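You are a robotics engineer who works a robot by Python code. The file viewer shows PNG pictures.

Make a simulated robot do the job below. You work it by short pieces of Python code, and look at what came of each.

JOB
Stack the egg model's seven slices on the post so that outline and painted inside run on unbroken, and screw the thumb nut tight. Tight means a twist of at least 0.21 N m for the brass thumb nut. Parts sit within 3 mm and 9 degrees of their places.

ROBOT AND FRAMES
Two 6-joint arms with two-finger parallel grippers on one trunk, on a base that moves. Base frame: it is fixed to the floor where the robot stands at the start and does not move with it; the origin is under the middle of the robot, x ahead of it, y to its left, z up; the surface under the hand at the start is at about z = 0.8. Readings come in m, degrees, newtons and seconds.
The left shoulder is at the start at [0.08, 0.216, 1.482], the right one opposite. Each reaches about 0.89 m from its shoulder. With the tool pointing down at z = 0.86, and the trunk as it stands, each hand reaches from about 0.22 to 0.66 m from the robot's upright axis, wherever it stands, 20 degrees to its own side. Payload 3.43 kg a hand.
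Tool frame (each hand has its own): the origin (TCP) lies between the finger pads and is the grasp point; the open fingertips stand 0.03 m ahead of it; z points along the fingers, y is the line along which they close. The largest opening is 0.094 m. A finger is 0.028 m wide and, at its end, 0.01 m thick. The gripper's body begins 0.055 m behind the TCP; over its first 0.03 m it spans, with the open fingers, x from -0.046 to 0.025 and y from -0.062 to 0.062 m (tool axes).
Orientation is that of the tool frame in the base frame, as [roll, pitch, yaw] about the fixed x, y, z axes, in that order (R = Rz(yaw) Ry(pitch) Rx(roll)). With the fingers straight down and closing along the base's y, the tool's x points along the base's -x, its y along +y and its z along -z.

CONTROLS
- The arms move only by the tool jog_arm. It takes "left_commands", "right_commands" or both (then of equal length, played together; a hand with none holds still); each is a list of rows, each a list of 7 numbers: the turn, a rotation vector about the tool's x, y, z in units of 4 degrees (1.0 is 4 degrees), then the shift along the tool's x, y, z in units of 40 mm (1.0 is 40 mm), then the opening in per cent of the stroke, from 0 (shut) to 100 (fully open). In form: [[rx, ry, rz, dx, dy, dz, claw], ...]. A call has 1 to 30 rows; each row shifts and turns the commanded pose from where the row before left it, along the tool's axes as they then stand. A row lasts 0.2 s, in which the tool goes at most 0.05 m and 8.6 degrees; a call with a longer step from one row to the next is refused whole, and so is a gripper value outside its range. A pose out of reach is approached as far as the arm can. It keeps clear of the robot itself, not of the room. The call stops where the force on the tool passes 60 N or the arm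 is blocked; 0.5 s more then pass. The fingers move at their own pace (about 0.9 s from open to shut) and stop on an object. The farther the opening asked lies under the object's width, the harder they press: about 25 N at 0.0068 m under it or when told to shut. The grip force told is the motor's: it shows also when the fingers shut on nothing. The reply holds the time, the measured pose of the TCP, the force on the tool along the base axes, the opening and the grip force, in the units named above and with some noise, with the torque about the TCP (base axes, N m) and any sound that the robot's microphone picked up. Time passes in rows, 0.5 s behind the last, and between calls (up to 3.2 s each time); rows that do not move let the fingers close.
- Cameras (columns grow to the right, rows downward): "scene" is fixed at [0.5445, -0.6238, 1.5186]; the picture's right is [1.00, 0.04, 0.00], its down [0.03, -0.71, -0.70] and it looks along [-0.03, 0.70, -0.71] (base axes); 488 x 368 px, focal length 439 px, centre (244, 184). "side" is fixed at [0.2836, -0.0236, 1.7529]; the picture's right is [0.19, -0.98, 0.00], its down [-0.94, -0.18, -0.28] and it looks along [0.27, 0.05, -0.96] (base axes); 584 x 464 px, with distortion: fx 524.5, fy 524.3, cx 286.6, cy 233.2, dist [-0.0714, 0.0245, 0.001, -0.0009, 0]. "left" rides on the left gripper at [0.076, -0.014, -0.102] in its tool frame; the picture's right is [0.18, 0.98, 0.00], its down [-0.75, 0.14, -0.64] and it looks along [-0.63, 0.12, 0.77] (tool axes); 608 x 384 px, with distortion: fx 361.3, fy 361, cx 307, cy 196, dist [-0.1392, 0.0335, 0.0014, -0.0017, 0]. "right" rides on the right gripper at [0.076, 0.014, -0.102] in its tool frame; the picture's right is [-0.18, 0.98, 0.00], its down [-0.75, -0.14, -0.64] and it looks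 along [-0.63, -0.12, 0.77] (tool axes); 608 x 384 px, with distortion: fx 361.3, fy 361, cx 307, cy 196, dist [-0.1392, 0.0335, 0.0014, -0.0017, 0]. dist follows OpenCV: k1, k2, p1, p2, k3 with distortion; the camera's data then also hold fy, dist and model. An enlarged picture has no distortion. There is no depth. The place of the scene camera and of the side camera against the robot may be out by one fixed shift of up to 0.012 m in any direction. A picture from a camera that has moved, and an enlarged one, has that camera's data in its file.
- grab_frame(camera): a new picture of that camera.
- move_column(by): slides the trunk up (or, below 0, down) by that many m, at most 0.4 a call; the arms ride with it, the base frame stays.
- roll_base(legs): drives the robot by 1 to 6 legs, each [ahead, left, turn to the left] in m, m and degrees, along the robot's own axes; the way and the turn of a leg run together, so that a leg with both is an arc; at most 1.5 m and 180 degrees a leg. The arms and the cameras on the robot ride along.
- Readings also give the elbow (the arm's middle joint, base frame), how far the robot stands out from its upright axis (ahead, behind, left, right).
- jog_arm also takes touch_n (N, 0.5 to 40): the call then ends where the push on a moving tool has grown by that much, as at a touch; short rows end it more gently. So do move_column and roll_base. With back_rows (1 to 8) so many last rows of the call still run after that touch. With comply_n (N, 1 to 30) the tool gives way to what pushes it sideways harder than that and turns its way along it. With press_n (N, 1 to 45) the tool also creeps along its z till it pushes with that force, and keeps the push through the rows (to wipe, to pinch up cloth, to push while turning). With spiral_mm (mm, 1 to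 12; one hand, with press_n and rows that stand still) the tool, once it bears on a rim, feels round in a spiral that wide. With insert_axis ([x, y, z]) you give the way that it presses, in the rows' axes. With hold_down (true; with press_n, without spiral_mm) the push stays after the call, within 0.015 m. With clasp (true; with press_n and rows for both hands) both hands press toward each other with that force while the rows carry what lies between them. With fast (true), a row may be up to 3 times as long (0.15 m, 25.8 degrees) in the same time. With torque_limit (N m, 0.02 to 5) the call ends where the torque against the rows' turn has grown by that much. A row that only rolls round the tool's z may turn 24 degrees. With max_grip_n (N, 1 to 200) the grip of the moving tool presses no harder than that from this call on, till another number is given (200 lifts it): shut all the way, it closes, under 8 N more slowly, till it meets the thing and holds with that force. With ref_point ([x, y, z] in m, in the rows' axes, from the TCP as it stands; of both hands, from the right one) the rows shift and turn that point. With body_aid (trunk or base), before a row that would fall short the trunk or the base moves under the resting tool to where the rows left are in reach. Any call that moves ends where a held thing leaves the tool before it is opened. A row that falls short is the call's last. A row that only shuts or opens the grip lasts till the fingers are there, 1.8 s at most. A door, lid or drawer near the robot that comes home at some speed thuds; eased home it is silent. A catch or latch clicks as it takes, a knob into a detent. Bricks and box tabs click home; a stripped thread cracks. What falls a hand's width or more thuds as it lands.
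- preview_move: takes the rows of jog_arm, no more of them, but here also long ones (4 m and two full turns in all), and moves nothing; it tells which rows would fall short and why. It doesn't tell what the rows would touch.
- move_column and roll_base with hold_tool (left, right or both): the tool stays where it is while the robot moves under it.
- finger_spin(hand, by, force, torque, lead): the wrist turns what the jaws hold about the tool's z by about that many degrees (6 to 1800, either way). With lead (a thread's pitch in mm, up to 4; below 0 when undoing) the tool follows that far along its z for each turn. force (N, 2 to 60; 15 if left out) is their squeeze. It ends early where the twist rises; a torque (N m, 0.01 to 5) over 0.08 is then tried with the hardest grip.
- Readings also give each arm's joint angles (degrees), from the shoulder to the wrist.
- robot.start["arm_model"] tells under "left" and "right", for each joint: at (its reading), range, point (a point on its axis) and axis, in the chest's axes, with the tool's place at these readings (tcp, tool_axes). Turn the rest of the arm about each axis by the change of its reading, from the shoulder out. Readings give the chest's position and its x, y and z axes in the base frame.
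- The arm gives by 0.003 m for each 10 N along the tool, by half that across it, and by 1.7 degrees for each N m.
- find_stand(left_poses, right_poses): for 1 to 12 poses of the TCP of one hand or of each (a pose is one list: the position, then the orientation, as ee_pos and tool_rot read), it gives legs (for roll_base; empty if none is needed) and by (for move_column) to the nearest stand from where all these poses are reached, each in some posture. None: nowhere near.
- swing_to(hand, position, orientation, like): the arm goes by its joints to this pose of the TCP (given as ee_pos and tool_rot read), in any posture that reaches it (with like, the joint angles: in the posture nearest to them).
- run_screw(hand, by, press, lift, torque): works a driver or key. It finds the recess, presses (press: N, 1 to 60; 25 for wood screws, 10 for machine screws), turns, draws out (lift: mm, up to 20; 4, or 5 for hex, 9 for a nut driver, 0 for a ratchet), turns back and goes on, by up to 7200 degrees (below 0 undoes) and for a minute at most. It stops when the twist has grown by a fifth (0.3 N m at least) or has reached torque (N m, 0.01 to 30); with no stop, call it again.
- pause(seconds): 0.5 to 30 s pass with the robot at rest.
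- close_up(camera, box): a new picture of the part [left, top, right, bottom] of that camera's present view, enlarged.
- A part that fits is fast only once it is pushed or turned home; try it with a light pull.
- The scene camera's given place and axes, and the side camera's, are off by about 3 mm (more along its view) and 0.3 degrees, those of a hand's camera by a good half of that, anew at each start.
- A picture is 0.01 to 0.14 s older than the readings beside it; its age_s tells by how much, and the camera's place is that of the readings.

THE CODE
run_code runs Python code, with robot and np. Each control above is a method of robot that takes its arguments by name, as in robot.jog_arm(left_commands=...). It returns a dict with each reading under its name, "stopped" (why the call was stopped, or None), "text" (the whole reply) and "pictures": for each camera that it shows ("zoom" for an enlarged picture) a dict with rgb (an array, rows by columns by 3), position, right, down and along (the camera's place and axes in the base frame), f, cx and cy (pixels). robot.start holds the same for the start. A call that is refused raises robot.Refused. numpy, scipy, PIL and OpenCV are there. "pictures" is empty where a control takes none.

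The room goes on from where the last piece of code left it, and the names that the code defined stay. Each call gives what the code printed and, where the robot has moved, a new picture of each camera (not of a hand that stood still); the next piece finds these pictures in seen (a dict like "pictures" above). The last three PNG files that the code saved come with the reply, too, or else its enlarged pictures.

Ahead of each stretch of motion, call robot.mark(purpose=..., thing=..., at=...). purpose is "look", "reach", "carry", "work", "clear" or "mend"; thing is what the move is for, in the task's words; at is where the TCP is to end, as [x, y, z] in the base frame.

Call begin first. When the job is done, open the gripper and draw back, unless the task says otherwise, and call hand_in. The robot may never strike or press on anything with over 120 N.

Request:
begin()

```text
The code runs in /workdir/runs/start0.
time_s: 0.0
left_ee_pos: [0.5015, 0.1934, 1.028]
left_tool_rot: [-180.0, 0.0, -180.0]
left_contact_force: [0.3, -0.1, 0.3]
left_wrist_torque: [-0.02, 0.01, 0.0]
left_finger_gap: 0.094
left_grasp_force: 0.0
left_joint angles: [-3.0, 12.9, 0.0, 101.2, 0.0, -114.1, 3.0]
left_elbow: [0.1954, 0.2123, 1.1356]
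right_ee_pos: [0.6004, -0.2197, 1.0556]
right_tool_rot: [-180.0, 0.0, -180.0]
right_contact_force: [-0.2, -0.1, 0.5]
right_wrist_torque: [0.0, 0.03, 0.02]
right_finger_gap: 0.094
right_grasp_force: 0.0
right_joint angles: [0.5, 29.5, 0.0, 81.1, 0.0, -110.5, -0.5]
right_elbow: [0.2936, -0.2192, 1.1837]
trunk travel left (down, up): [-0.813, 0.027]
robot x, y, heading: [-0.0013, -0.0032, 0.2]
stands out: [0.647, 0.332, 0.304, 0.305]
chest position: [0.0001, -0.0, 1.4812]
chest axes: [[1.0, 0.0, -0.0003], [0.0, 1.0, 0.0], [0.0003, 0.0, 1.0]]
at 0 s; pictures: scene, right, left, side
```

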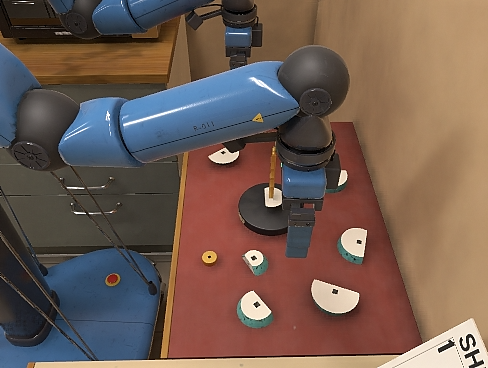

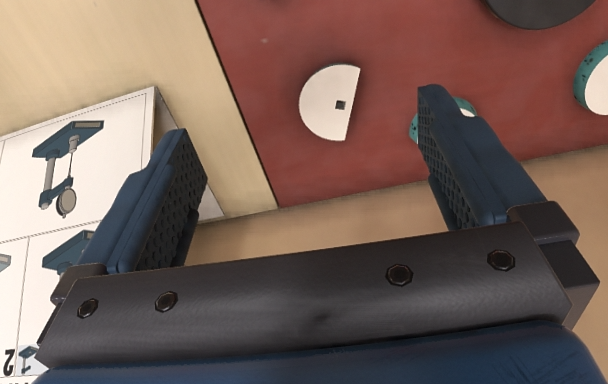

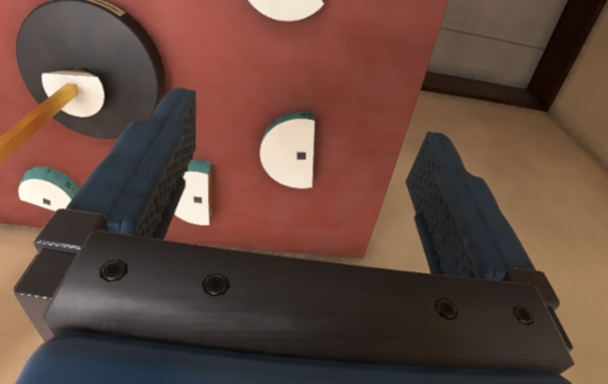

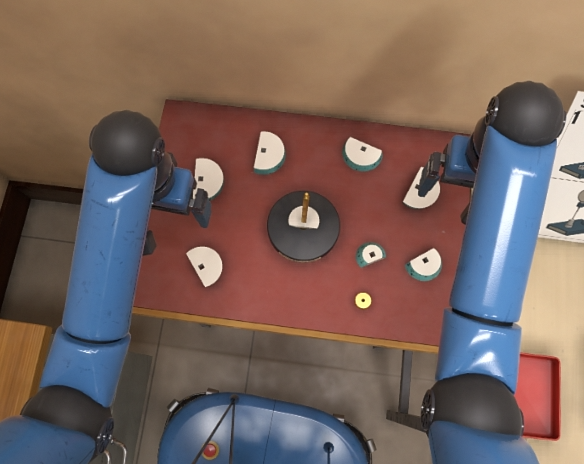

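```python
print(robot.start.keys())
print(robot.start['arm_model'])
from PIL import Image
import cv2
def save(p,name,scale=1):
    im=Image.fromarray(np.asarray(p['rgb']).astype(np.uint8))
    if scale!=1: im=im.resize((int(im.width*scale),int(im.height*scale)),Image.LANCZOS)
    im.save(name)
Z={}
def zoom(cam,box,name=None):
    r=robot.close_up(camera=cam,box=box)
    p=r['pictures']['zoom']
    if name: 
        Z[name]=p; save(p,name+'.png')
    return p
p=zoom('side',[160,100,460,330],'side_all')
print({k:(v if k!='rgb' else v.shape) for k,v in p.items()})
p=zoom('scene',[180,130,400,340],'scene_all')
print({k:(v if k!='rgb' else v.shape) for k,v in p.items()})
for c in robot.start['pictures']:
    print(c,{k:(v if k!='rgb' else v.shape) for k,v in robot.start['pictures'][c].items()})
```

```text
dict_keys(['stopped', 'text', 'time_s', 'left_ee_pos', 'left_tool_rot', 'left_contact_force', 'left_wrist_torque', 'left_finger_gap', 'left_grasp_force', 'left_joint angles', 'left_elbow', 'right_ee_pos', 'right_tool_rot', 'right_contact_force', 'right_wrist_torque', 'right_finger_gap', 'right_grasp_force', 'right_joint angles', 'right_elbow', 'trunk travel left (down, up)', 'robot x, y, heading', 'stands out', 'chest position', 'chest axes', 'pictures', 'arm_model'])
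{'left': {'at': [-2.97, 12.93, 0.0, 101.21, 0.0, -114.14, 2.98], 'range': [[-107.0, 107.0], [-66.0, 124.0], [0.0, 0.0], [2.0, 147.0], [-164.0, 164.0], [-115.0, 115.0], [-172.0, 172.0]], 'point': [[0.0796, 0.2156, 0.1021], [0.0796, 0.2156, 0.0002], [0.1039, 0.2144, -0.1057], [0.1967, 0.2096, -0.3447], [0.3044, 0.204, -0.3369], [0.5012, 0.1937, -0.2485], [0.5012, 0.1937, -0.3185]], 'axis': [[-0.0003, 0.0, 1.0], [-0.0519, -0.9987, 0.0], [0.0, 0.0, 0.0], [-0.0519, -0.9987, 0.0], [-0.9112, 0.0474, -0.4092], [-0.0519, -0.9987, -0.0001], [-0.0003, 0.0, 1.0]], 'slides': [False, False, False, False, False, False, False], 'tcp': [0.5013, 0.1937, -0.4535], 'tool_axes': [[-1.0, 0.0, -0.0003], [0.0, 1.0, 0.0], [0.0003, 0.0, -1.0]]}, 'right': {'at': [0.49, 29.48, 0.0, 81.05, -0.01, -110.54, -0.49], 'range': [[-107.0, 107.0], [-66.0, 124.0], [0.0, 0.0], [2.0, 147.0], [-164.0, 164.0], [-115.0, 115.0], [-172.0, 172.0]], 'point': [[0.0796, -0.2156, 0.1021], [0.0796, -0.2156, 0.0002], [0.1332, -0.2161, -0.0944], [0.2903, -0.2174, -0.297], [0.3984, -0.2183, -0.296], [0.6006, -0.2201, -0.2202], [0.6006, -0.2201, -0.2902]], 'axis': [[0.0003, 0.0, -1.0], [-0.0085, -1.0, 0.0], [0.0, 0.0, 0.0], [-0.0085, -1.0, 0.0], [0.9363, -0.008, 0.351], [-0.0086, -1.0, 0.0001], [0.0002, -0.0001, -1.0]], 'slides': [False, False, False, False, False, False, False], 'tcp': [0.6007, -0.2201, -0.4252], 'tool_axes': [[-1.0, 0.0, -0.0002], [0.0, 1.0, -0.0001], [0.0002, -0.0001, -1.0]]}}
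{'position': array([ 0.2836, -0.0236,  1.7529]), 'right': array([ 0.191 , -0.9816,  0.    ]), 'down': array([-0.9435, -0.1836, -0.276 ]), 'along': array([ 0.271 ,  0.0527, -0.9611]), 'f': 1009.4, 'cx': 245.6, 'cy': 266.9, 'age_s': 0.102, 'rgb': (462, 584, 3)}
{'position': array([ 0.5445, -0.6238,  1.5186]), 'right': array([0.9992, 0.0403, 0.    ]), 'down': array([ 0.0286, -0.7095, -0.7042]), 'along': array([-0.0284,  0.7036, -0.7101]), 'f': 768.8, 'cx': 163.4, 'cy': 94.6, 'age_s': 0.089, 'rgb': (368, 488, 3)}
scene {'position': array([ 0.5445, -0.6238,  1.5186]), 'right': array([0.9992, 0.0403, 0.    ]), 'down': array([ 0.0286, -0.7095, -0.7042]), 'along': array([-0.0284,  0.7036, -0.7101]), 'f': 438.7, 'cx': 244.0, 'cy': 184.0, 'age_s': 0.089, 'rgb': (368, 488, 3)}
right {'position': array([ 0.5249, -0.2053,  1.1579]), 'right': array([ 0.1832,  0.9831, -0.    ]), 'down': array([ 0.7544, -0.1406,  0.6411]), 'along': array([ 0.6303, -0.1175, -0.7674]), 'f': 361.3, 'cx': 307.0, 'cy': 196.0, 'fy': 361.0, 'dist': array([-0.1392,  0.0335,  0.0014, -0.0017,  0.    ]), 'model': 'radial', 'age_s': 0.09, 'rgb': (384, 608, 3)}
left {'position': array([0.4265, 0.1792, 1.1293]), 'right': array([-1.854e-01,  9.827e-01,  2.000e-04]), 'down': array([0.7527, 0.1419, 0.6428]), 'along': array([ 0.6317,  0.1193, -0.766 ]), 'f': 361.3, 'cx': 307.0, 'cy': 196.0, 'fy': 361.0, 'dist': array([-0.1392,  0.0335,  0.0014, -0.0017,  0.    ]), 'model': 'radial', 'age_s': 0.103, 'rgb': (384, 608, 3)}
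side {'position': array([ 0.2836, -0.0236,  1.7529]), 'right': array([ 0.191 , -0.9816,  0.    ]), 'down': array([-0.9435, -0.1836, -0.276 ]), 'along': array([ 0.271 ,  0.0527, -0.9611]), 'f': 524.5, 'cx': 286.6, 'cy': 233.2, 'fy': 524.3, 'dist': array([-0.0714,  0.0245,  0.001 , -0.0009,  0.    ]), 'model': 'radial', 'age_s': 0.102, 'rgb': (464, 584, 3)}
at 0 s; pictures: side_all.png, scene_all.png
```

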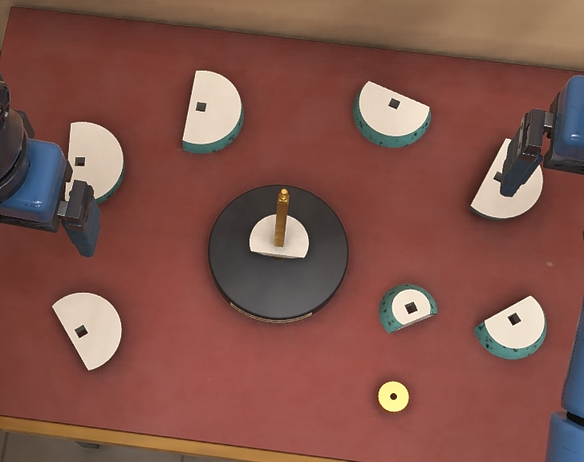

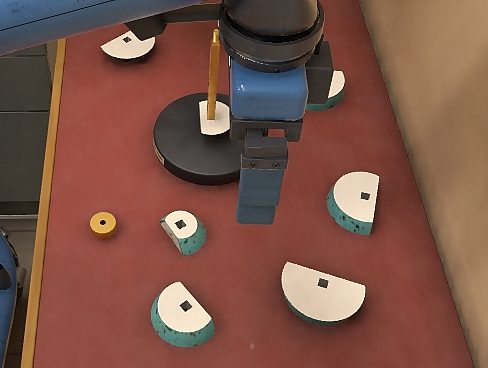

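```python
cent={'A':(205,266),'B':(205,180),'C':(268,152),'D':(362,154),'E':(422,188),'F':(371,254),'G':(425,264),'N':(363,300),'P':(304,215)}
ims=[]
for k,(u,v) in cent.items():
    h=40 if k=='P' else 32
    p=zoom('side',[u-int(h*1.26),v-h,u+int(h*1.26),v+h]); Z['side_'+k]=p
    print(k,p['rgb'].shape,p['f'],p['cx'],p['cy'])
    ims.append(p['rgb'])
def mont(ims,n,name,labels=None):
    H=max(i.shape[0] for i in ims);W=max(i.shape[1] for i in ims)
    r=(len(ims)+n-1)//n
    M=np.zeros((H*r,W*n,3),np.uint8)
    for j,i in enumerate(ims):
        i=np.ascontiguousarray(i).astype(np.uint8).copy()
        if labels: cv2.putText(i,labels[j],(5,25),0,0.9,(255,255,0),2)
        M[(j//n)*H:(j//n)*H+i.shape[0],(j%n)*W:(j%n)*W+i.shape[1]]=i
    Image.fromarray(M).save(name)
ks=list(cent)
mont(ims[:4],2,'m1.png',ks[:4]);mont(ims[4:8],2,'m2.png',ks[4:8]);mont(ims[8:],1,'m3.png')
```

```text
A (462, 584, 3) 3768.7 879.9 -5.6
B (462, 584, 3) 3758.8 878.9 614.1
C (462, 584, 3) 3758.8 425.8 815.3
D (462, 584, 3) 3734.1 -248.5 798.3
E (462, 584, 3) 3734.1 -679.9 556.1
F (462, 584, 3) 3768.7 -317.0 80.8
G (462, 584, 3) 3748.8 -704.4 9.0
N (462, 584, 3) 3753.8 -257.8 -249.1
P (462, 584, 3) 3019.8 191.5 336.3
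at 0 s; pictures: m1.png, m2.png, m3.png
```

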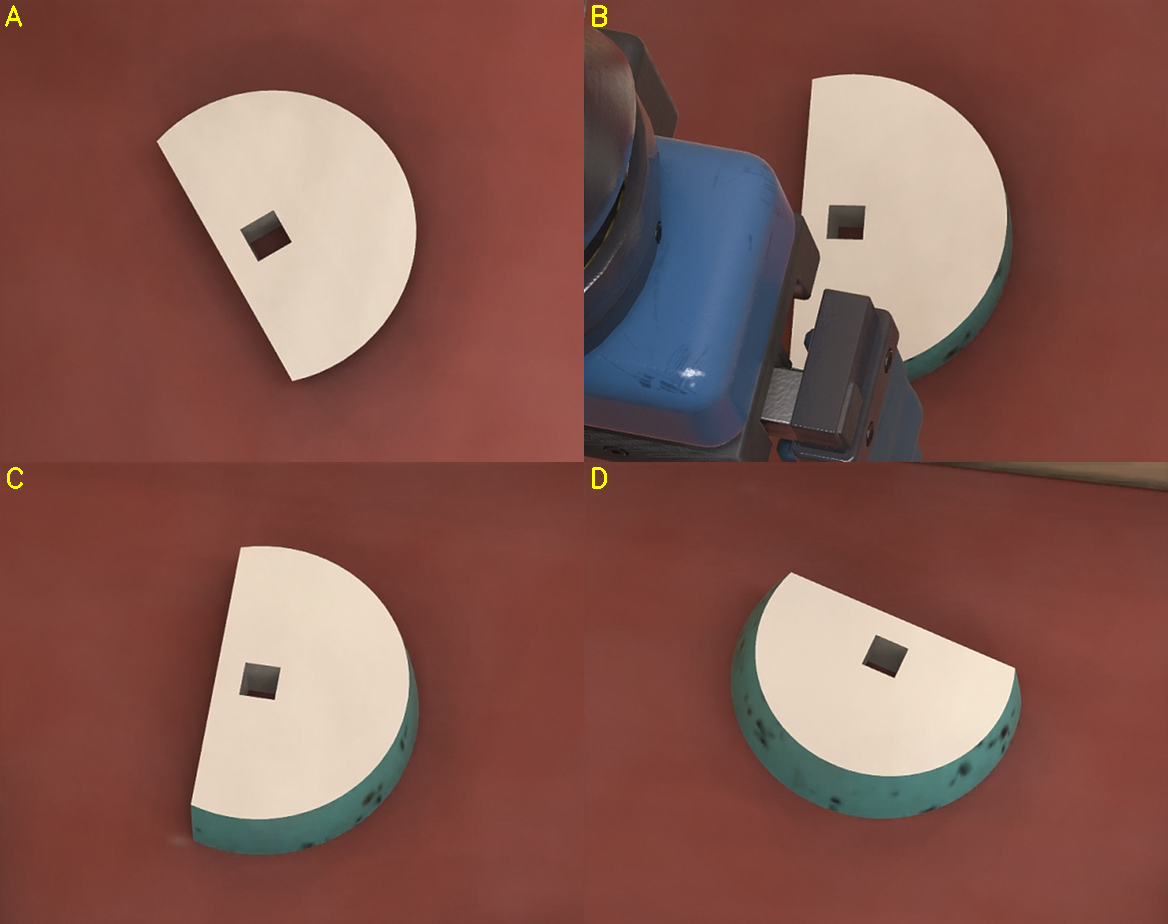

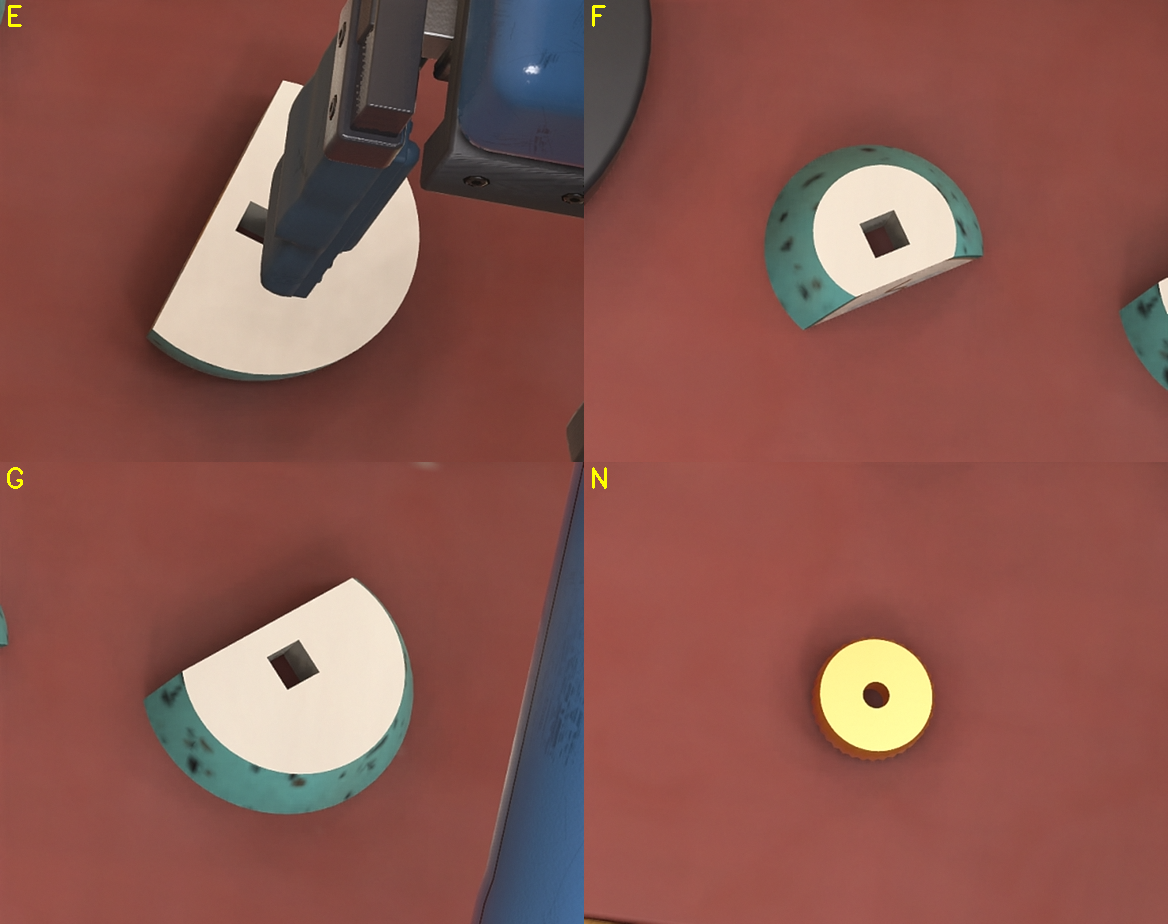

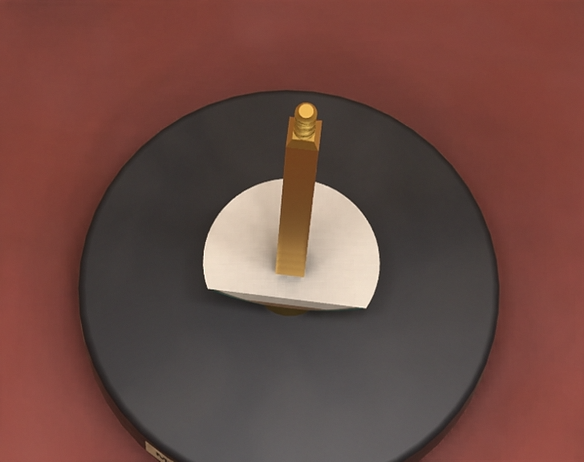

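```python
sc={'A':(224,157),'D':(352,245),'E':(335,298),'F':(256,262),'G':(254,309),'N':(209,258),'C':(338,180),'P':(273,180)}
ims=[]
for k,(u,v) in sc.items():
    h=60 if k=='P' else 28
    p=zoom('scene',[u-int(h*1.326),v-h,u+int(h*1.326),v+h]); Z['scene_'+k]=p
    ims.append(p['rgb'])
ks=list(sc)
mont(ims[:4],2,'m1.png',ks[:4]);mont(ims[4:8],2,'m2.png',ks[4:8])
ims=[]
for k,cam,box in [('left_P','left',[0,0,270,170]),('left_B','left',[215,105,360,195]),('left_C','left',[130,150,265,235]),('left_D','left',[0,150,120,226]),('right_E','right',[255,55,405,150]),('left_A','left',[230,0,340,70])]:
    p=zoom(cam,box); Z[k]=p; ims.append(p['rgb'])
mont(ims,2,'m3.png')
```

```text
at 0 s; pictures: m1.png, m2.png, m3.png
```

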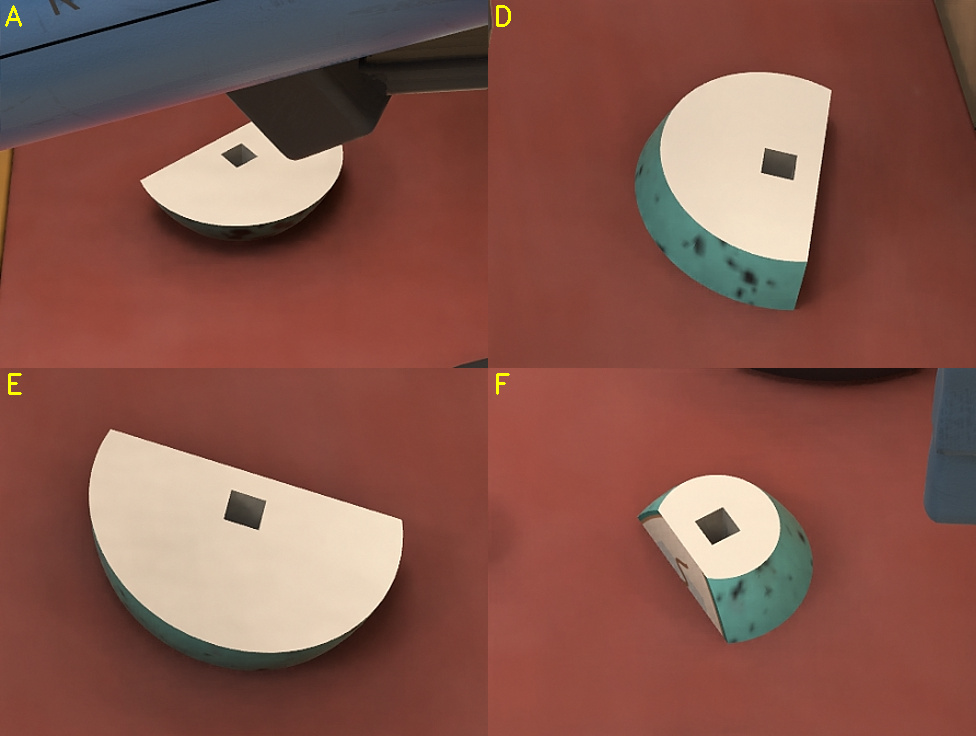

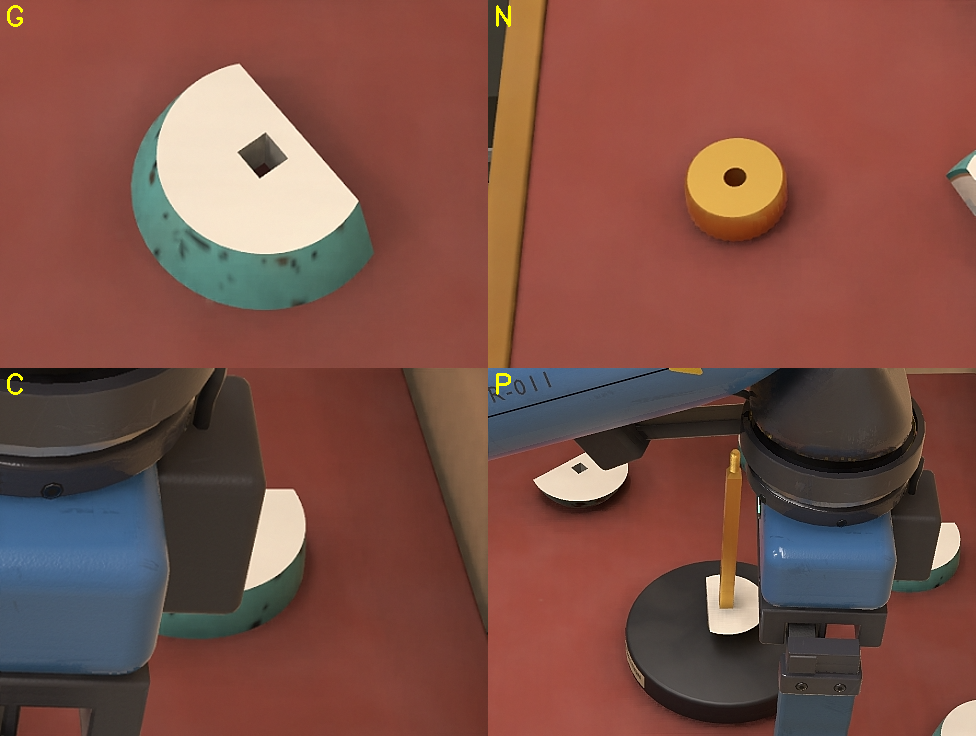

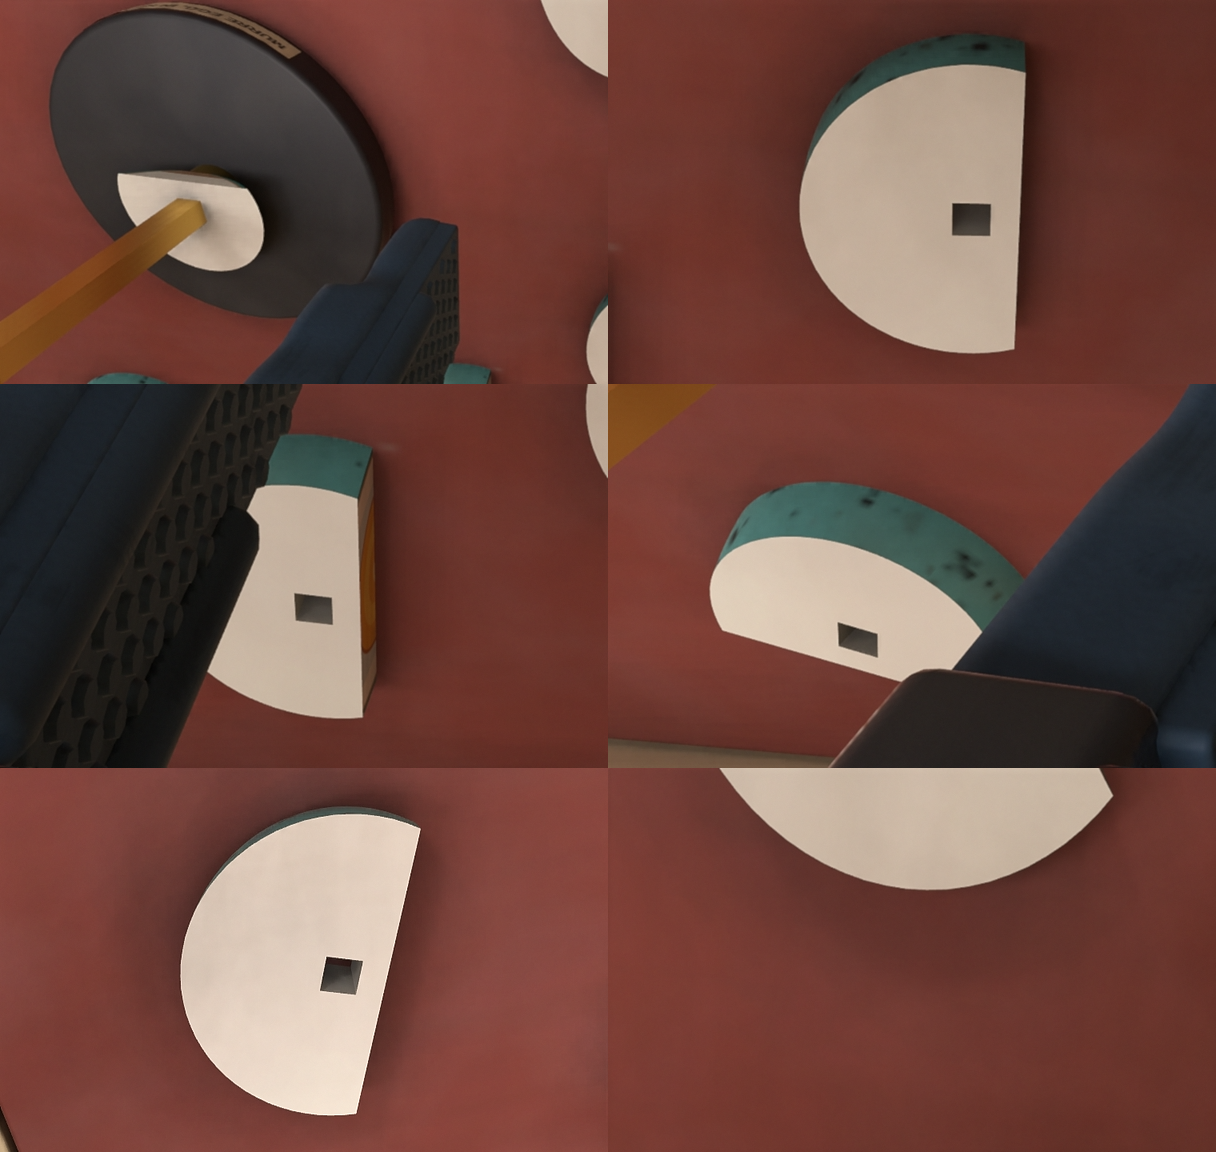

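```python
from scipy.optimize import least_squares
from scipy import ndimage as ndi
from scipy.spatial.transform import Rotation as Rot
def rays(p,uv):
    uv=np.atleast_2d(np.asarray(uv,float))
    if 'dist' in p and p.get('dist') is not None:
        K=np.array([[p['f'],0,p['cx']],[0,p.get('fy',p['f']),p['cy']],[0,0,1]])
        xy=cv2.undistortPoints(uv.reshape(-1,1,2),K,np.asarray(p['dist'],float)).reshape(-1,2)
    else:
        xy=(uv-[p['cx'],p['cy']])/p['f']
    d=xy[:,:1]*p['right']+xy[:,1:]*p['down']+p['along']
    return d/np.linalg.norm(d,axis=1,keepdims=True)
def onz(p,uv,z):
    d=rays(p,uv); t=(z-p['position'][2])/d[:,2]
    return p['position']+d*t[:,None]
def proj(p,X):
    X=np.atleast_2d(X)-p['position']
    x=X@p['right']/(X@p['along']); y=X@p['down']/(X@p['along'])
    if 'dist' in p and p.get('dist') is not None:
        k1,k2,p1,p2,k3=p['dist']; r2=x*x+y*y; s=1+k1*r2+k2*r2*r2+k3*r2**3
        x,y=x*s+2*p1*x*y+p2*(r2+2*x*x), y*s+p1*(r2+2*y*y)+2*p2*x*y
    return np.c_[x*p['f']+p['cx'],y*p.get('fy',p['f'])+p['cy']]
def tri(obs):
    A=np.zeros((3,3));b=np.zeros(3)
    for p,uv in obs:
        d=rays(p,uv)[0];M=np.eye(3)-np.outer(d,d);A+=M;b+=M@p['position']
    X=np.linalg.solve(A,b)
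    return X,[float(np.linalg.norm(np.cross(X-p['position'],rays(p,uv)[0]))) for p,uv in obs]
def face(p,seed=None,thr=None):
    im=p['rgb'].astype(float)
    g=np.minimum(im[...,0],im[...,2]*1.15)
    H,W=g.shape
    if thr is None: thr=0.78*np.percentile(g,98)
    m=g>thr
    m=ndi.binary_opening(m,iterations=1)
    L,n=ndi.label(m)
    if seed is None:
        sz=ndi.sum(m,L,range(1,n+1)); l=1+np.argmax(sz)
    else: l=L[int(seed[1]),int(seed[0])]
    m=(L==l)
    up=cv2.resize(cv2.GaussianBlur(m.astype(np.float32),(0,0),0.7),None,fx=4,fy=4,interpolation=cv2.INTER_LINEAR)>0.5
    cs,h=cv2.findContours(up.astype(np.uint8),cv2.RETR_CCOMP,cv2.CHAIN_APPROX_NONE)
    cs=sorted(cs,key=lambda c:-cv2.contourArea(c))
    out=[(c[::4,0,:]+0.5)/4 for c in cs[:2]]
    return out
def fitface(p,z,seed=None,thr=None):
    cs=face(p,seed,thr)
    O=onz(p,cs[0],z)[:,:2]
    Hh=onz(p,cs[1],z)[:,:2]
    rect=cv2.minAreaRect((Hh*1000).astype(np.float32))
    M=cv2.moments(((Hh-Hh.mean(0))*1000).astype(np.float32)); hc=Hh.mean(0)+np.array([M['m10'],M['m01']])/M['m00']/1000
    side=np.sqrt(M['m00'])
    r=np.linalg.norm(O-hc,axis=1)
    best=None
    for a0 in np.arange(0,6.28,0.4):
        def res(x):
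            c=x[:2];R=x[2];a=x[3];d=x[4]
            return np.maximum(np.linalg.norm(O-c,axis=1)-R,(O-c)@[np.cos(a),np.sin(a)]-d)*1000
        s=least_squares(res,[*hc,np.percentile(r,80),a0,0.011],loss='cauchy',f_scale=0.2,x_scale=[.001,.001,.001,.03,.001])
        if best is None or s.cost<best.cost: best=s
    x=best.x
    return dict(hole=hc,side=side,c=x[:2],R=x[2],ang=(np.degrees(x[3])+180)%360-180,d=x[4],rms=np.median(np.abs(best.fun)),huv=proj(p,[*hc,z])[0],rect=rect)
def pr(k,f): print(k,'hole',np.round(f['hole'],4),'side %.2f'%f['side'],'c-h',np.round((f['c']-f['hole'])*1000,2),'R %.2f ang %.1f d %.2f rms %.2f'%(f['R']*1000,f['ang'],f['d']*1000,f['rms']),np.round(f['rect'][1],1),round(f['rect'][2],1))
FF={}
for k in ['side_A','scene_A','side_B','left_B','side_C','left_C','side_D','scene_D','left_D','scene_E','right_E','side_F','scene_F','side_G','scene_G']:
    try:
        FF[k]=fitface(Z[k],0.818); pr(k,FF[k])
    except Exception as e: print(k,e)
for s in 'ABCDEFG':
    print(s,tri([(Z[k],FF[k]['huv']) for k in FF if k.endswith(s)]))
```

```text
side_A hole [0.455  0.1682] side 9.87 c-h [0.01 0.  ] R 37.97 ang 132.1 d 12.01 rms 0.03 [10.  10.1] 42.5
scene_A hole [0.462  0.1751] side 9.95 c-h [ 0.06 -0.26] R 38.05 ang 132.1 d 12.24 rms 0.09 [10.2 10.3] 42.2
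side_B hole [0.6225 0.2099] side 9.94 c-h [ 0.07 -0.13] R 42.67 ang 99.6 d 12.11 rms 0.07 [10.2 10.2] 9.7
left_B hole [0.6312 0.2122] side 9.79 c-h [-0.03 -0.06] R 42.56 ang 99.4 d 11.97 rms 0.05 [9.9 9.9] 10.6
side_C hole [0.7037 0.1039] side 9.88 c-h [ 0.01 -0.13] R 40.24 ang 91.8 d 12.11 rms 0.04 [10.2 10.1] 2.0
left_C hole [0.7122 0.1057] side 9.85 c-h [-0.03  0.09] R 40.18 ang 91.7 d 11.90 rms 0.09 [10.2 10.1] 1.6
side_D hole [ 0.7444 -0.087 ] side 9.89 c-h [ 0.07 -0.01] R 35.36 ang -14.5 d 11.91 rms 0.04 [10.1 10. ] 75.6
scene_D hole [ 0.7519 -0.0826] side 9.93 c-h [ 0.05 -0.02] R 35.58 ang -14.8 d 11.96 rms 0.06 [10.3 10.2] 75.4
left_D hole [ 0.7508 -0.0835] side 9.81 c-h [-0.09 -0.07] R 35.00 ang -14.9 d 11.90 rms 0.06 [10.  10.1] 75.5
scene_E hole [ 0.6923 -0.1969] side 9.92 c-h [ 0.03 -0.06] R 42.65 ang 71.7 d 12.13 rms 0.05 [10.2 10.1] 71.4
right_E hole [ 0.6912 -0.2014] side 9.83 c-h [0.04 0.04] R 42.33 ang 72.1 d 11.91 rms 0.04 [10.  10.1] 72.2
side_F hole [ 0.5374 -0.1348] side 9.89 c-h [ 0.02 -0.  ] R 18.18 ang -146.7 d 12.08 rms 0.03 [10.  10.1] 33.5
scene_F hole [ 0.5434 -0.1296] side 9.89 c-h [ 0.01 -0.03] R 18.31 ang -146.9 d 12.12 rms 0.04 [10.2 10.1] 34.0
side_G hole [ 0.5453 -0.2326] side 9.87 c-h [0.03 0.  ] R 28.38 ang 39.5 d 11.98 rms 0.03 [10. 10.] 39.4
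scene_G hole [ 0.5512 -0.2287] side 9.90 c-h [ 0.04 -0.03] R 28.51 ang 39.3 d 12.04 rms 0.04 [10.1 10. ] 39.1
A (array([0.45857537, 0.16905156, 0.82115091]), [0.004224590187416763, 0.004224590187416827])
B (array([0.61743344, 0.20785106, 0.83639097]), [0.0026789494318978815, 0.002678949431897936])
C (array([0.70297799, 0.10535033, 0.82495913]), [0.0030700010990220876, 0.003070001099021981])
D (array([ 0.74908938, -0.08469706,  0.81800451]), [0.004753801653373914, 0.002861860889483838, 0.0020625455686675543])
E (array([ 0.68993209, -0.20096789,  0.82332735]), [0.0012864162773434872, 0.0012864162773433482])
F (array([ 0.54011369, -0.13346944,  0.82116023]), [0.003574429464713572, 0.0035744294647133807])
G (array([ 0.54810892, -0.23123913,  0.82002716]), [0.00332247703594327, 0.003322477035943359])
at 0 s; pictures: none, as the robot has not moved
```

```python
ims=[]
for k,cam,box in [('scene_tip','scene',[253,137,293,167]),('scene_foot','scene',[246,176,299,216]),('side_tip','side',[286,181,326,213]),('side_foot','side',[279,196,329,236]),('left_foot','left',[25,60,125,123]),('left_label','left',[70,0,140,44])]:
    p=zoom(cam,box); Z[k]=p; ims.append(p['rgb'])
mont(ims[:2],2,'m1.png');mont(ims[2:4],2,'m2.png');mont(ims[4:],2,'m3.png')
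```

```text
at 0 s; pictures: m1.png, m2.png, m3.png
```

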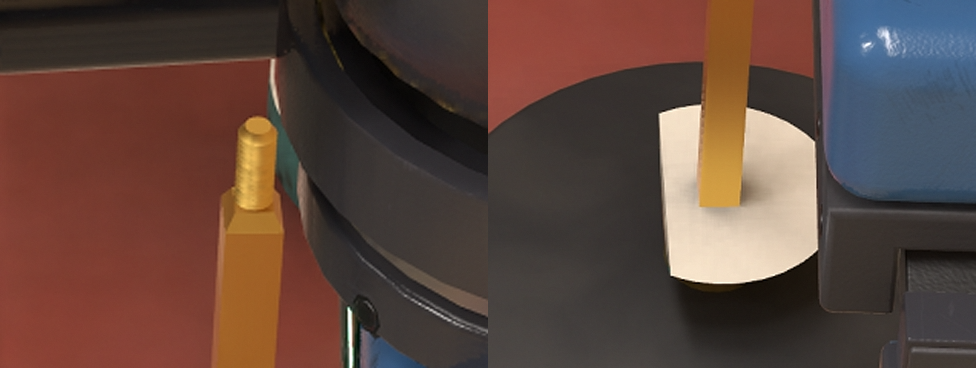

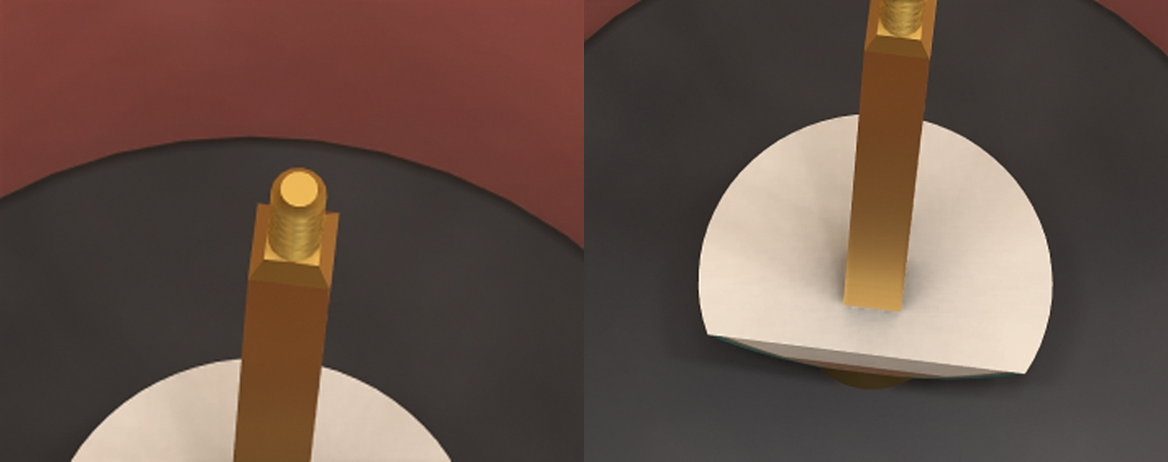

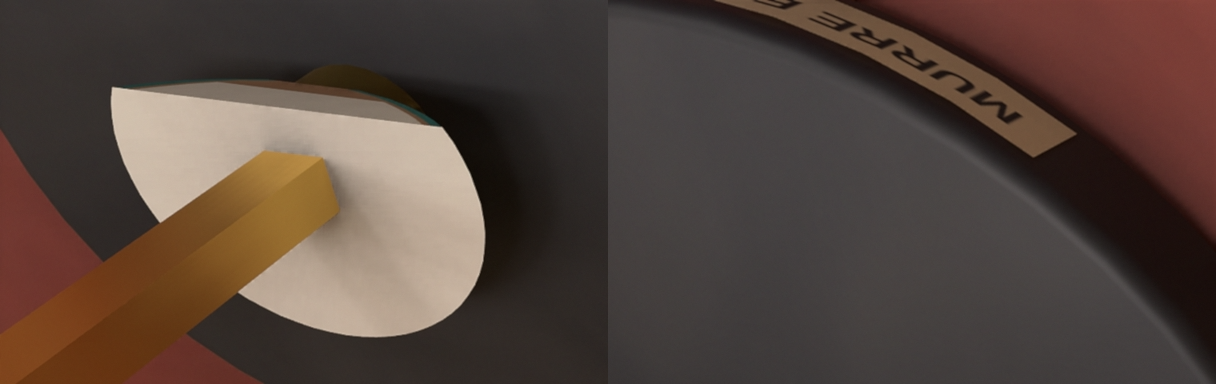

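```python
def keypts(c,R,ang,d,z):
    a=np.radians(ang);n=np.array([np.cos(a),np.sin(a)]);t=np.array([-n[1],n[0]]);h=np.sqrt(R*R-d*d)
    P=[c,c+d*n+h*t,c+d*n-h*t,c-R*n]
    return np.c_[np.array(P),np.full(4,z)]
OBS={}
for k,f in FF.items():
    OBS[k]=proj(Z[k],keypts((f['c']+f['hole'])/2,f['R'],f['ang'],f['d'],0.818))
def adj(p,e):
    q=dict(p);R=Rot.from_rotvec(e[3:]).as_matrix()
    q['position']=p['position']+e[:3]
    for a in('right','down','along'): q[a]=R@p[a]
    return q
cams=['side','scene','left','right']; SL='ABCDEFG'
def unpack(x):
    E={c:x[6*i:6*i+6] for i,c in enumerate(cams)}; o=24
    S={s:x[o+4*i:o+4*i+4] for i,s in enumerate(SL)}; o+=28
    return E,S,x[o:]
# rest: ztop,d, post x,y,ang,R0,z0,ztip,zsh,w, nut x,y,z, ztable
x0=np.r_[np.zeros(24),np.concatenate([[*FF[[k for k in FF if k.endswith(s)][0]]['hole'],FF[[k for k in FF if k.endswith(s)][0]]['R'],FF[[k for k in FF if k.endswith(s)][0]]['ang']] for s in SL]),0.818,0.012,0.58,0.0,184,0.028,0.84,0.99,0.97,0.009,0.44,-0.135,0.812]
def res(x):
    E,S,(zt,d,px,py,pa,R0,z0,ztip,zsh,w,nx,ny,nz)=unpack(x)
    r=[]
    def add(k,X,uv,s=0.00015):
        p=adj(Z[k],E[k.split('_')[0]]); X=np.atleast_2d(X)
        dist=np.linalg.norm(X.mean(0)-p['position'])
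        r.append(((proj(p,X)-np.atleast_2d(uv))*dist/p['f']/s).ravel())
    for k,uv in OBS.items():
        s=S[k[-1]]; add(k,keypts(s[:2],s[2],s[3],d,zt),uv,0.0003 if k in('scene_A','left_C','left_D','side_B') else 0.00015)
    c=np.array([px,py]);K=keypts(c,R0,pa,d,z0)
    add('side_foot',K[[1,2]],[[1025-584,373.5],[708-584,334]])
    add('scene_foot',K[[1,2]],[[671-488,275],[660-488,113]])
    add('left_foot',K[[1,2]],[[112,87],[443,127]])
    a=np.radians(pa);n=np.array([np.cos(a),np.sin(a)]);t=np.array([-n[1],n[0]])
    cn=lambda i,j,z:np.r_[c+w/2*(i*n+j*t),z]
    add('side_foot',[cn(1,1,z0),cn(1,-1,z0)],[[901-584,311],[843.5-584,304]],0.0002)
    add('scene_foot',[cn(1,1,z0),cn(-1,1,z0)],[[700-488,207.5],[740.5-488,206.5]],0.0002)
    add('left_foot',[cn(1,1,z0),cn(1,-1,z0),cn(-1,-1,z0)],[[266,150],[324,157],[339,209]],0.0002)
    add('side_tip',[cn(1,1,zsh),cn(1,-1,zsh),cn(-1,1,zsh),cn(-1,-1,zsh)],[[329,289.5],[248.5,279.5],[339,213.5],[258,204]],0.0003)
    add('scene_tip',[cn(1,1,zsh),cn(-1,1,zsh)],[[227,234],[283,233]],0.0003)
    add('side_tip',[px,py,ztip],[299,188.5],0.0003);add('scene_tip',[px,py,ztip],[258,125.5],0.0003)
    add('side_N',[nx,ny,nz],[876.5-584,695-462]);add('scene_N',[nx,ny,nz],[735-488,177])
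    for c_,sp,sr in(('side',.007,.3),('scene',.007,.3),('left',.0015,.17),('right',.0015,.17)):
        r.append(E[c_][:3]/sp);r.append(E[c_][3:]/np.radians(sr))
    return np.concatenate(r)
s=least_squares(res,x0,x_scale='jac')
E,S,rest=unpack(s.x); print(s.cost,len(s.fun))
sd=np.sqrt(np.diag(np.linalg.inv(s.jac.T@s.jac)))
for c in E: print(c,np.round(E[c][:3]*1000,1),np.round(np.degrees(E[c][3:]),2))
for k in S: print(k,np.round(S[k],4))
for n,v,e in zip('zt,d,px,py,pa,R0,z0,ztip,zsh,w,nx,ny,nz'.split(','),rest,sd[52:]): print(n,round(v,4),round(e,4))
# bottom corners on flat plane
def onflat(k,uv,sl):
    p=adj(Z[k],E[k.split('_')[0]]);s_=S[sl];a=np.radians(s_[3]);n=np.array([np.cos(a),np.sin(a),0]);d=rays(p,uv)[0]
    c=np.r_[s_[:2],0]; t=(rest[1]-(p['position']-c)@n)/(d@n);X=p['position']+t*d
    return round(X[2],4),round(np.linalg.norm(X[:2]-c[:2]),4)
print('F',onflat('scene_F',[726-488,641-368],'F'),onflat('scene_F',[639-488,517-368],'F'),onflat('side_F',[805-584,329],'F'),onflat('side_F',[982-584,256],'F'))
print('G',onflat('scene_G',[374,256],'G'),onflat('side_G',[145,699-462],'G'))
print('D',onflat('scene_D',[796-488,309],'D'))
print('C',onflat('left_C',[373,449-384],'C'),onflat('left_C',[376,675-384],'C'))
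```

```text
32.254594183572955 190
side [ 7.1 -0.1 -0.3] [ 0.06 -0.01 -0.12]
scene [ 1.8 -1.7 -3.7] [-0.06 -0.    0.1 ]
left [-1.1 -0.3  0.1] [-0.26  0.04  0.  ]
right [0.7 0.4 0.1] [ 0.06 -0.02 -0.1 ]
A [4.627000e-01 1.688000e-01 3.800000e-02 1.320139e+02]
B [6.30500e-01 2.10400e-01 4.27000e-02 9.94231e+01]
C [7.11600e-01 1.03900e-01 4.03000e-02 9.16883e+01]
D [  0.7517  -0.0871   0.0354 -14.6599]
E [ 6.92700e-01 -2.00900e-01  4.25000e-02  7.19068e+01]
F [ 5.444000e-01 -1.345000e-01  1.820000e-02 -1.467765e+02]
G [ 5.52300e-01 -2.32600e-01  2.84000e-02  3.94109e+01]
zt 0.8169 0.002
d 0.012 0.0001
px 0.5762 0.0013
py 0.0001 0.0012
pa 183.4464 0.1648
R0 0.0278 0.0001
z0 0.8465 0.0019
ztip 0.9822 0.0015
zsh 0.9641 0.0015
w 0.0089 0.0001
nx 0.4584 0.0012
ny -0.1315 0.0013
nz 0.8116 0.0021
F (np.float64(0.799), np.float64(0.0274)) (np.float64(0.8003), np.float64(0.0276)) (np.float64(0.7981), np.float64(0.0276)) (np.float64(0.7992), np.float64(0.0282))
G (np.float64(0.7984), np.float64(0.0356)) (np.float64(0.8002), np.float64(0.0352))
D (np.float64(0.8044), np.float64(0.0434))
C (np.float64(0.7988), np.float64(0.0426)) (np.float64(0.7996), np.float64(0.0406))
at 0 s; pictures: none, as the robot has not moved
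```

```python
zt,dflat,px,py,pa,R0,z0,ztip,zsh,wpost,nx,ny,nz=rest
TH=0.0175
order='AEBCDGF'; Rb={}; prev=R0
for k in order: Rb[k]=prev; prev=S[k][2]
def outline(c,R,ang,z,n=80):
    a0=np.arccos(dflat/R);a=np.radians(ang)+np.linspace(a0,2*np.pi-a0,n)
    return np.c_[c[0]+R*np.cos(a),c[1]+R*np.sin(a),np.full(n,z)]
def dots(im,uv,col=(255,255,0),r=1):
    for u,v in uv:
        if abs(u)<5000 and abs(v)<5000: cv2.circle(im,(int(round(u-.5)),int(round(v-.5))),r,col,-1)
ims=[]
for k in ['scene_A','scene_E','left_B','side_C','side_D','side_G']:
    p=adj(Z[k],E[k.split('_')[0]]);im=p['rgb'].copy();s_=S[k[-1]]
    dots(im,proj(p,outline(s_[:2],Rb[k[-1]],s_[3],zt-TH)));ims.append(im)
mont(ims,3,'m1.png')
AM=robot.start['arm_model']
def fk(h,q):
    m=AM[h];R=np.eye(3);t=np.zeros(3);pts=[]
    for i in range(7):
        p=np.array(m['point'][i]);pts.append(R@p+t)
        if i==2: continue
        a=np.array(m['axis'][i]);a=a/np.linalg.norm(a)
        Ri=Rot.from_rotvec(a*np.radians(q[i]-m['at'][i])).as_matrix()
        t=t+R@(p-Ri@p);R=R@Ri
    return R@np.array(m['tcp'])+t,R@np.array(m['tool_axes']).T,pts
def ik(h,pos,R,chest,seeds=None):
    m=AM[h];out=[]
    W=np.array(pos)-chest-0.205*R[:,2]
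    q=np.array(m['at'],float)
    def f(x):
        q[[0,1,3]]=x;return (fk(h,q)[2][5]-W)*1000
    s=least_squares(f,q[[0,1,3]].copy(),bounds=([-107,-66,2],[107,124,147]));e=np.linalg.norm(f(s.x))
    for sd in seeds or([0,-90,0],[0,-90,150],[170,90,0],[170,90,150]):
        def g(x):
            q[4:]=x;return Rot.from_matrix(fk(h,q)[1].T@R).as_rotvec()
        s=least_squares(g,np.array(sd,float)+0.1);g(s.x)
        if s.cost<1e-6:
            qq=(q+180)%360-180
            if not any(np.abs(qq-o).max()<1 for o in out): out.append(qq)
    return e,out
def toolR(psi,th=0):
    a=np.radians(psi);t=np.radians(th);u=np.array([np.cos(a),np.sin(a),0]);up=np.array([0,0,1.])
    z=np.sin(t)*u-np.cos(t)*up;x=np.cos(t)*u+np.sin(t)*up
    return np.c_[x,np.cross(z,x),z]
np.set_printoptions(suppress=True,linewidth=160)
for bx in(0,0.11):
    ch=np.array([bx,0,1.4812]);print('base',bx)
    for h,nm,pos,psi,th in[('left','A',[.463,.169,.835],42,25),('left','A',[.463,.169,.835],222,25),('left','B',[.63,.195,.835],9.4,22),('left','B',[.63,.195,.835],189.4,22),('left','C',[.71,.09,.831],181.7,0),('left','C',[.71,.09,.831],1.7,0),
      ('left','post',[.59,-.01,1.03],93.4,25),('left','post',[.59,.01,1.03],273.4,25),('left','post',[.59,0,1.025],273.4,0),
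      ('right','E',[.69,-.21,.835],161.9,25),('right','E',[.68,-.21,.835],-18.1,25),('right','D',[.74,-.084,.831],255.3,0),('right','post',[.59,-.01,1.03],93.4,25),('right','post',[.59,.01,1.03],273.4,25),('right','post',[.576,0,1.025],273.4,0)]:
        e,o=ik(h,pos,toolR(psi,th),ch);print(h,nm,psi,th,round(e),[np.round(x).astype(int).tolist() for x in o])
```

```text
base 0
left A 42 25 0 [[-18, -1, 0, 80, -23, -68, -113], [-18, -1, 0, 80, 157, 68, 67]]
left A 222 25 0 [[1, 20, 0, 53, 16, -92, 38], [1, 20, 0, 53, -164, 92, -142]]
left B 9.4 22 0 [[-4, 26, 0, 43, -7, -48, -163], [-4, 26, 0, 43, 173, 48, 17]]
left B 189.4 22 91 [[-1, 48, 0, 12, 4, -82, 9], [-1, 48, 0, 12, -176, 82, -171]]
left C 181.7 0 98 [[-11, 49, 0, 12, 0, -62, 13], [-11, 49, 0, 12, -180, 62, -167]]
left C 1.7 0 98 [[-11, 49, 0, 12, 0, -62, -167], [-11, 49, 0, 12, -180, 62, 13]]
left post 93.4 25 0 [[-31, 46, 0, 44, -21, -104, -58], [-31, 46, 0, 44, 159, 104, 122]]
left post 273.4 25 0 [[-13, 28, 0, 76, 24, -95, 111], [-13, 28, 0, 76, -156, 95, -69]]
left post 273.4 0 0 [[-23, 34, 0, 67, 0, -101, 116], [-23, 34, 0, 67, -180, 101, -64]]
right E 161.9 25 148 [[2, 51, 0, 12, 7, -87, 15], [2, 51, 0, 12, -173, 87, -165]]
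right E -18.1 25 10 [[-4, 43, 0, 12, -17, -33, -146], [-4, 43, 0, 12, 163, 33, 34]]
right D 255.3 0 123 [[-11, 51, 0, 12, 0, -63, -64], [-11, 51, 0, 12, -180, 63, 116]]
right post 93.4 25 0 [[-13, 30, 0, 73, 25, -97, 104], [-13, 30, 0, 73, -155, 97, -76]]
right post 273.4 25 0 [[-32, 43, 0, 49, -22, -103, -65], [-32, 43, 0, 49, 158, 103, 115]]
right post 273.4 0 0 [[-23, 32, 0, 71, 0, -103, -70], [-23, 32, 0, 71, -180, 103, 110]]
base 0.11
left A 42 25 0 [[-27, -17, 0, 95, -25, -70, -104], [-27, -17, 0, 95, 155, 70, 76]]
left A 222 25 0 [[2, -1, 0, 79, 16, -98, 40], [2, -1, 0, 79, -164, 98, -140]]
left B 9.4 22 0 [[-5, 4, 0, 75, -6, -58, -163], [-5, 4, 0, 75, 174, 58, 17]]
left B 189.4 22 5 [[-1, 43, 0, 12, 4, -77, 9], [-1, 43, 0, 12, -176, 77, -171]]
left C 181.7 0 12 [[-14, 44, 0, 12, 0, -57, 15], [-14, 44, 0, 12, -180, 57, -165]]
left C 1.7 0 12 [[-14, 44, 0, 12, 0, -57, -165], [-14, 44, 0, 12, -180, 57, 15]]
left post 93.4 25 0 [[-38, 26, 0, 78, -21, -119, -57], [-38, 26, 0, 78, 159, 119, 123]]
left post 273.4 25 0 [[-17, 11, 0, 101, 24, -102, 117], [-17, 11, 0, 101, -156, 102, -63]]
left post 273.4 0 0 [[-28, 18, 0, 94, 0, -112, 122], [-28, 18, 0, 94, -180, 112, -58]]
right E 161.9 25 59 [[2, 46, 0, 12, 7, -83, 14], [2, 46, 0, 12, -173, 83, -166]]
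right E -18.1 25 0 [[-5, 12, 0, 64, -12, -53, -152], [-5, 12, 0, 64, 168, 53, 28]]
right D 255.3 0 36 [[-13, 46, 0, 12, 0, -58, -62], [-13, 46, 0, 12, -180, 58, 118]]
right post 93.4 25 0 [[-16, 12, 0, 99, 25, -104, 111], [-16, 12, 0, 99, -155, 104, -69]]
right post 273.4 25 0 [[-38, 25, 0, 80, -23, -118, -64], [-38, 25, 0, 80, 157, 118, 116]]
right post 273.4 0 0 [[-29, 16, 0, 97, 0, -112, -64], [-29, 16, 0, 97, -180, 112, 116]]
at 0 s; pictures: m1.png
```

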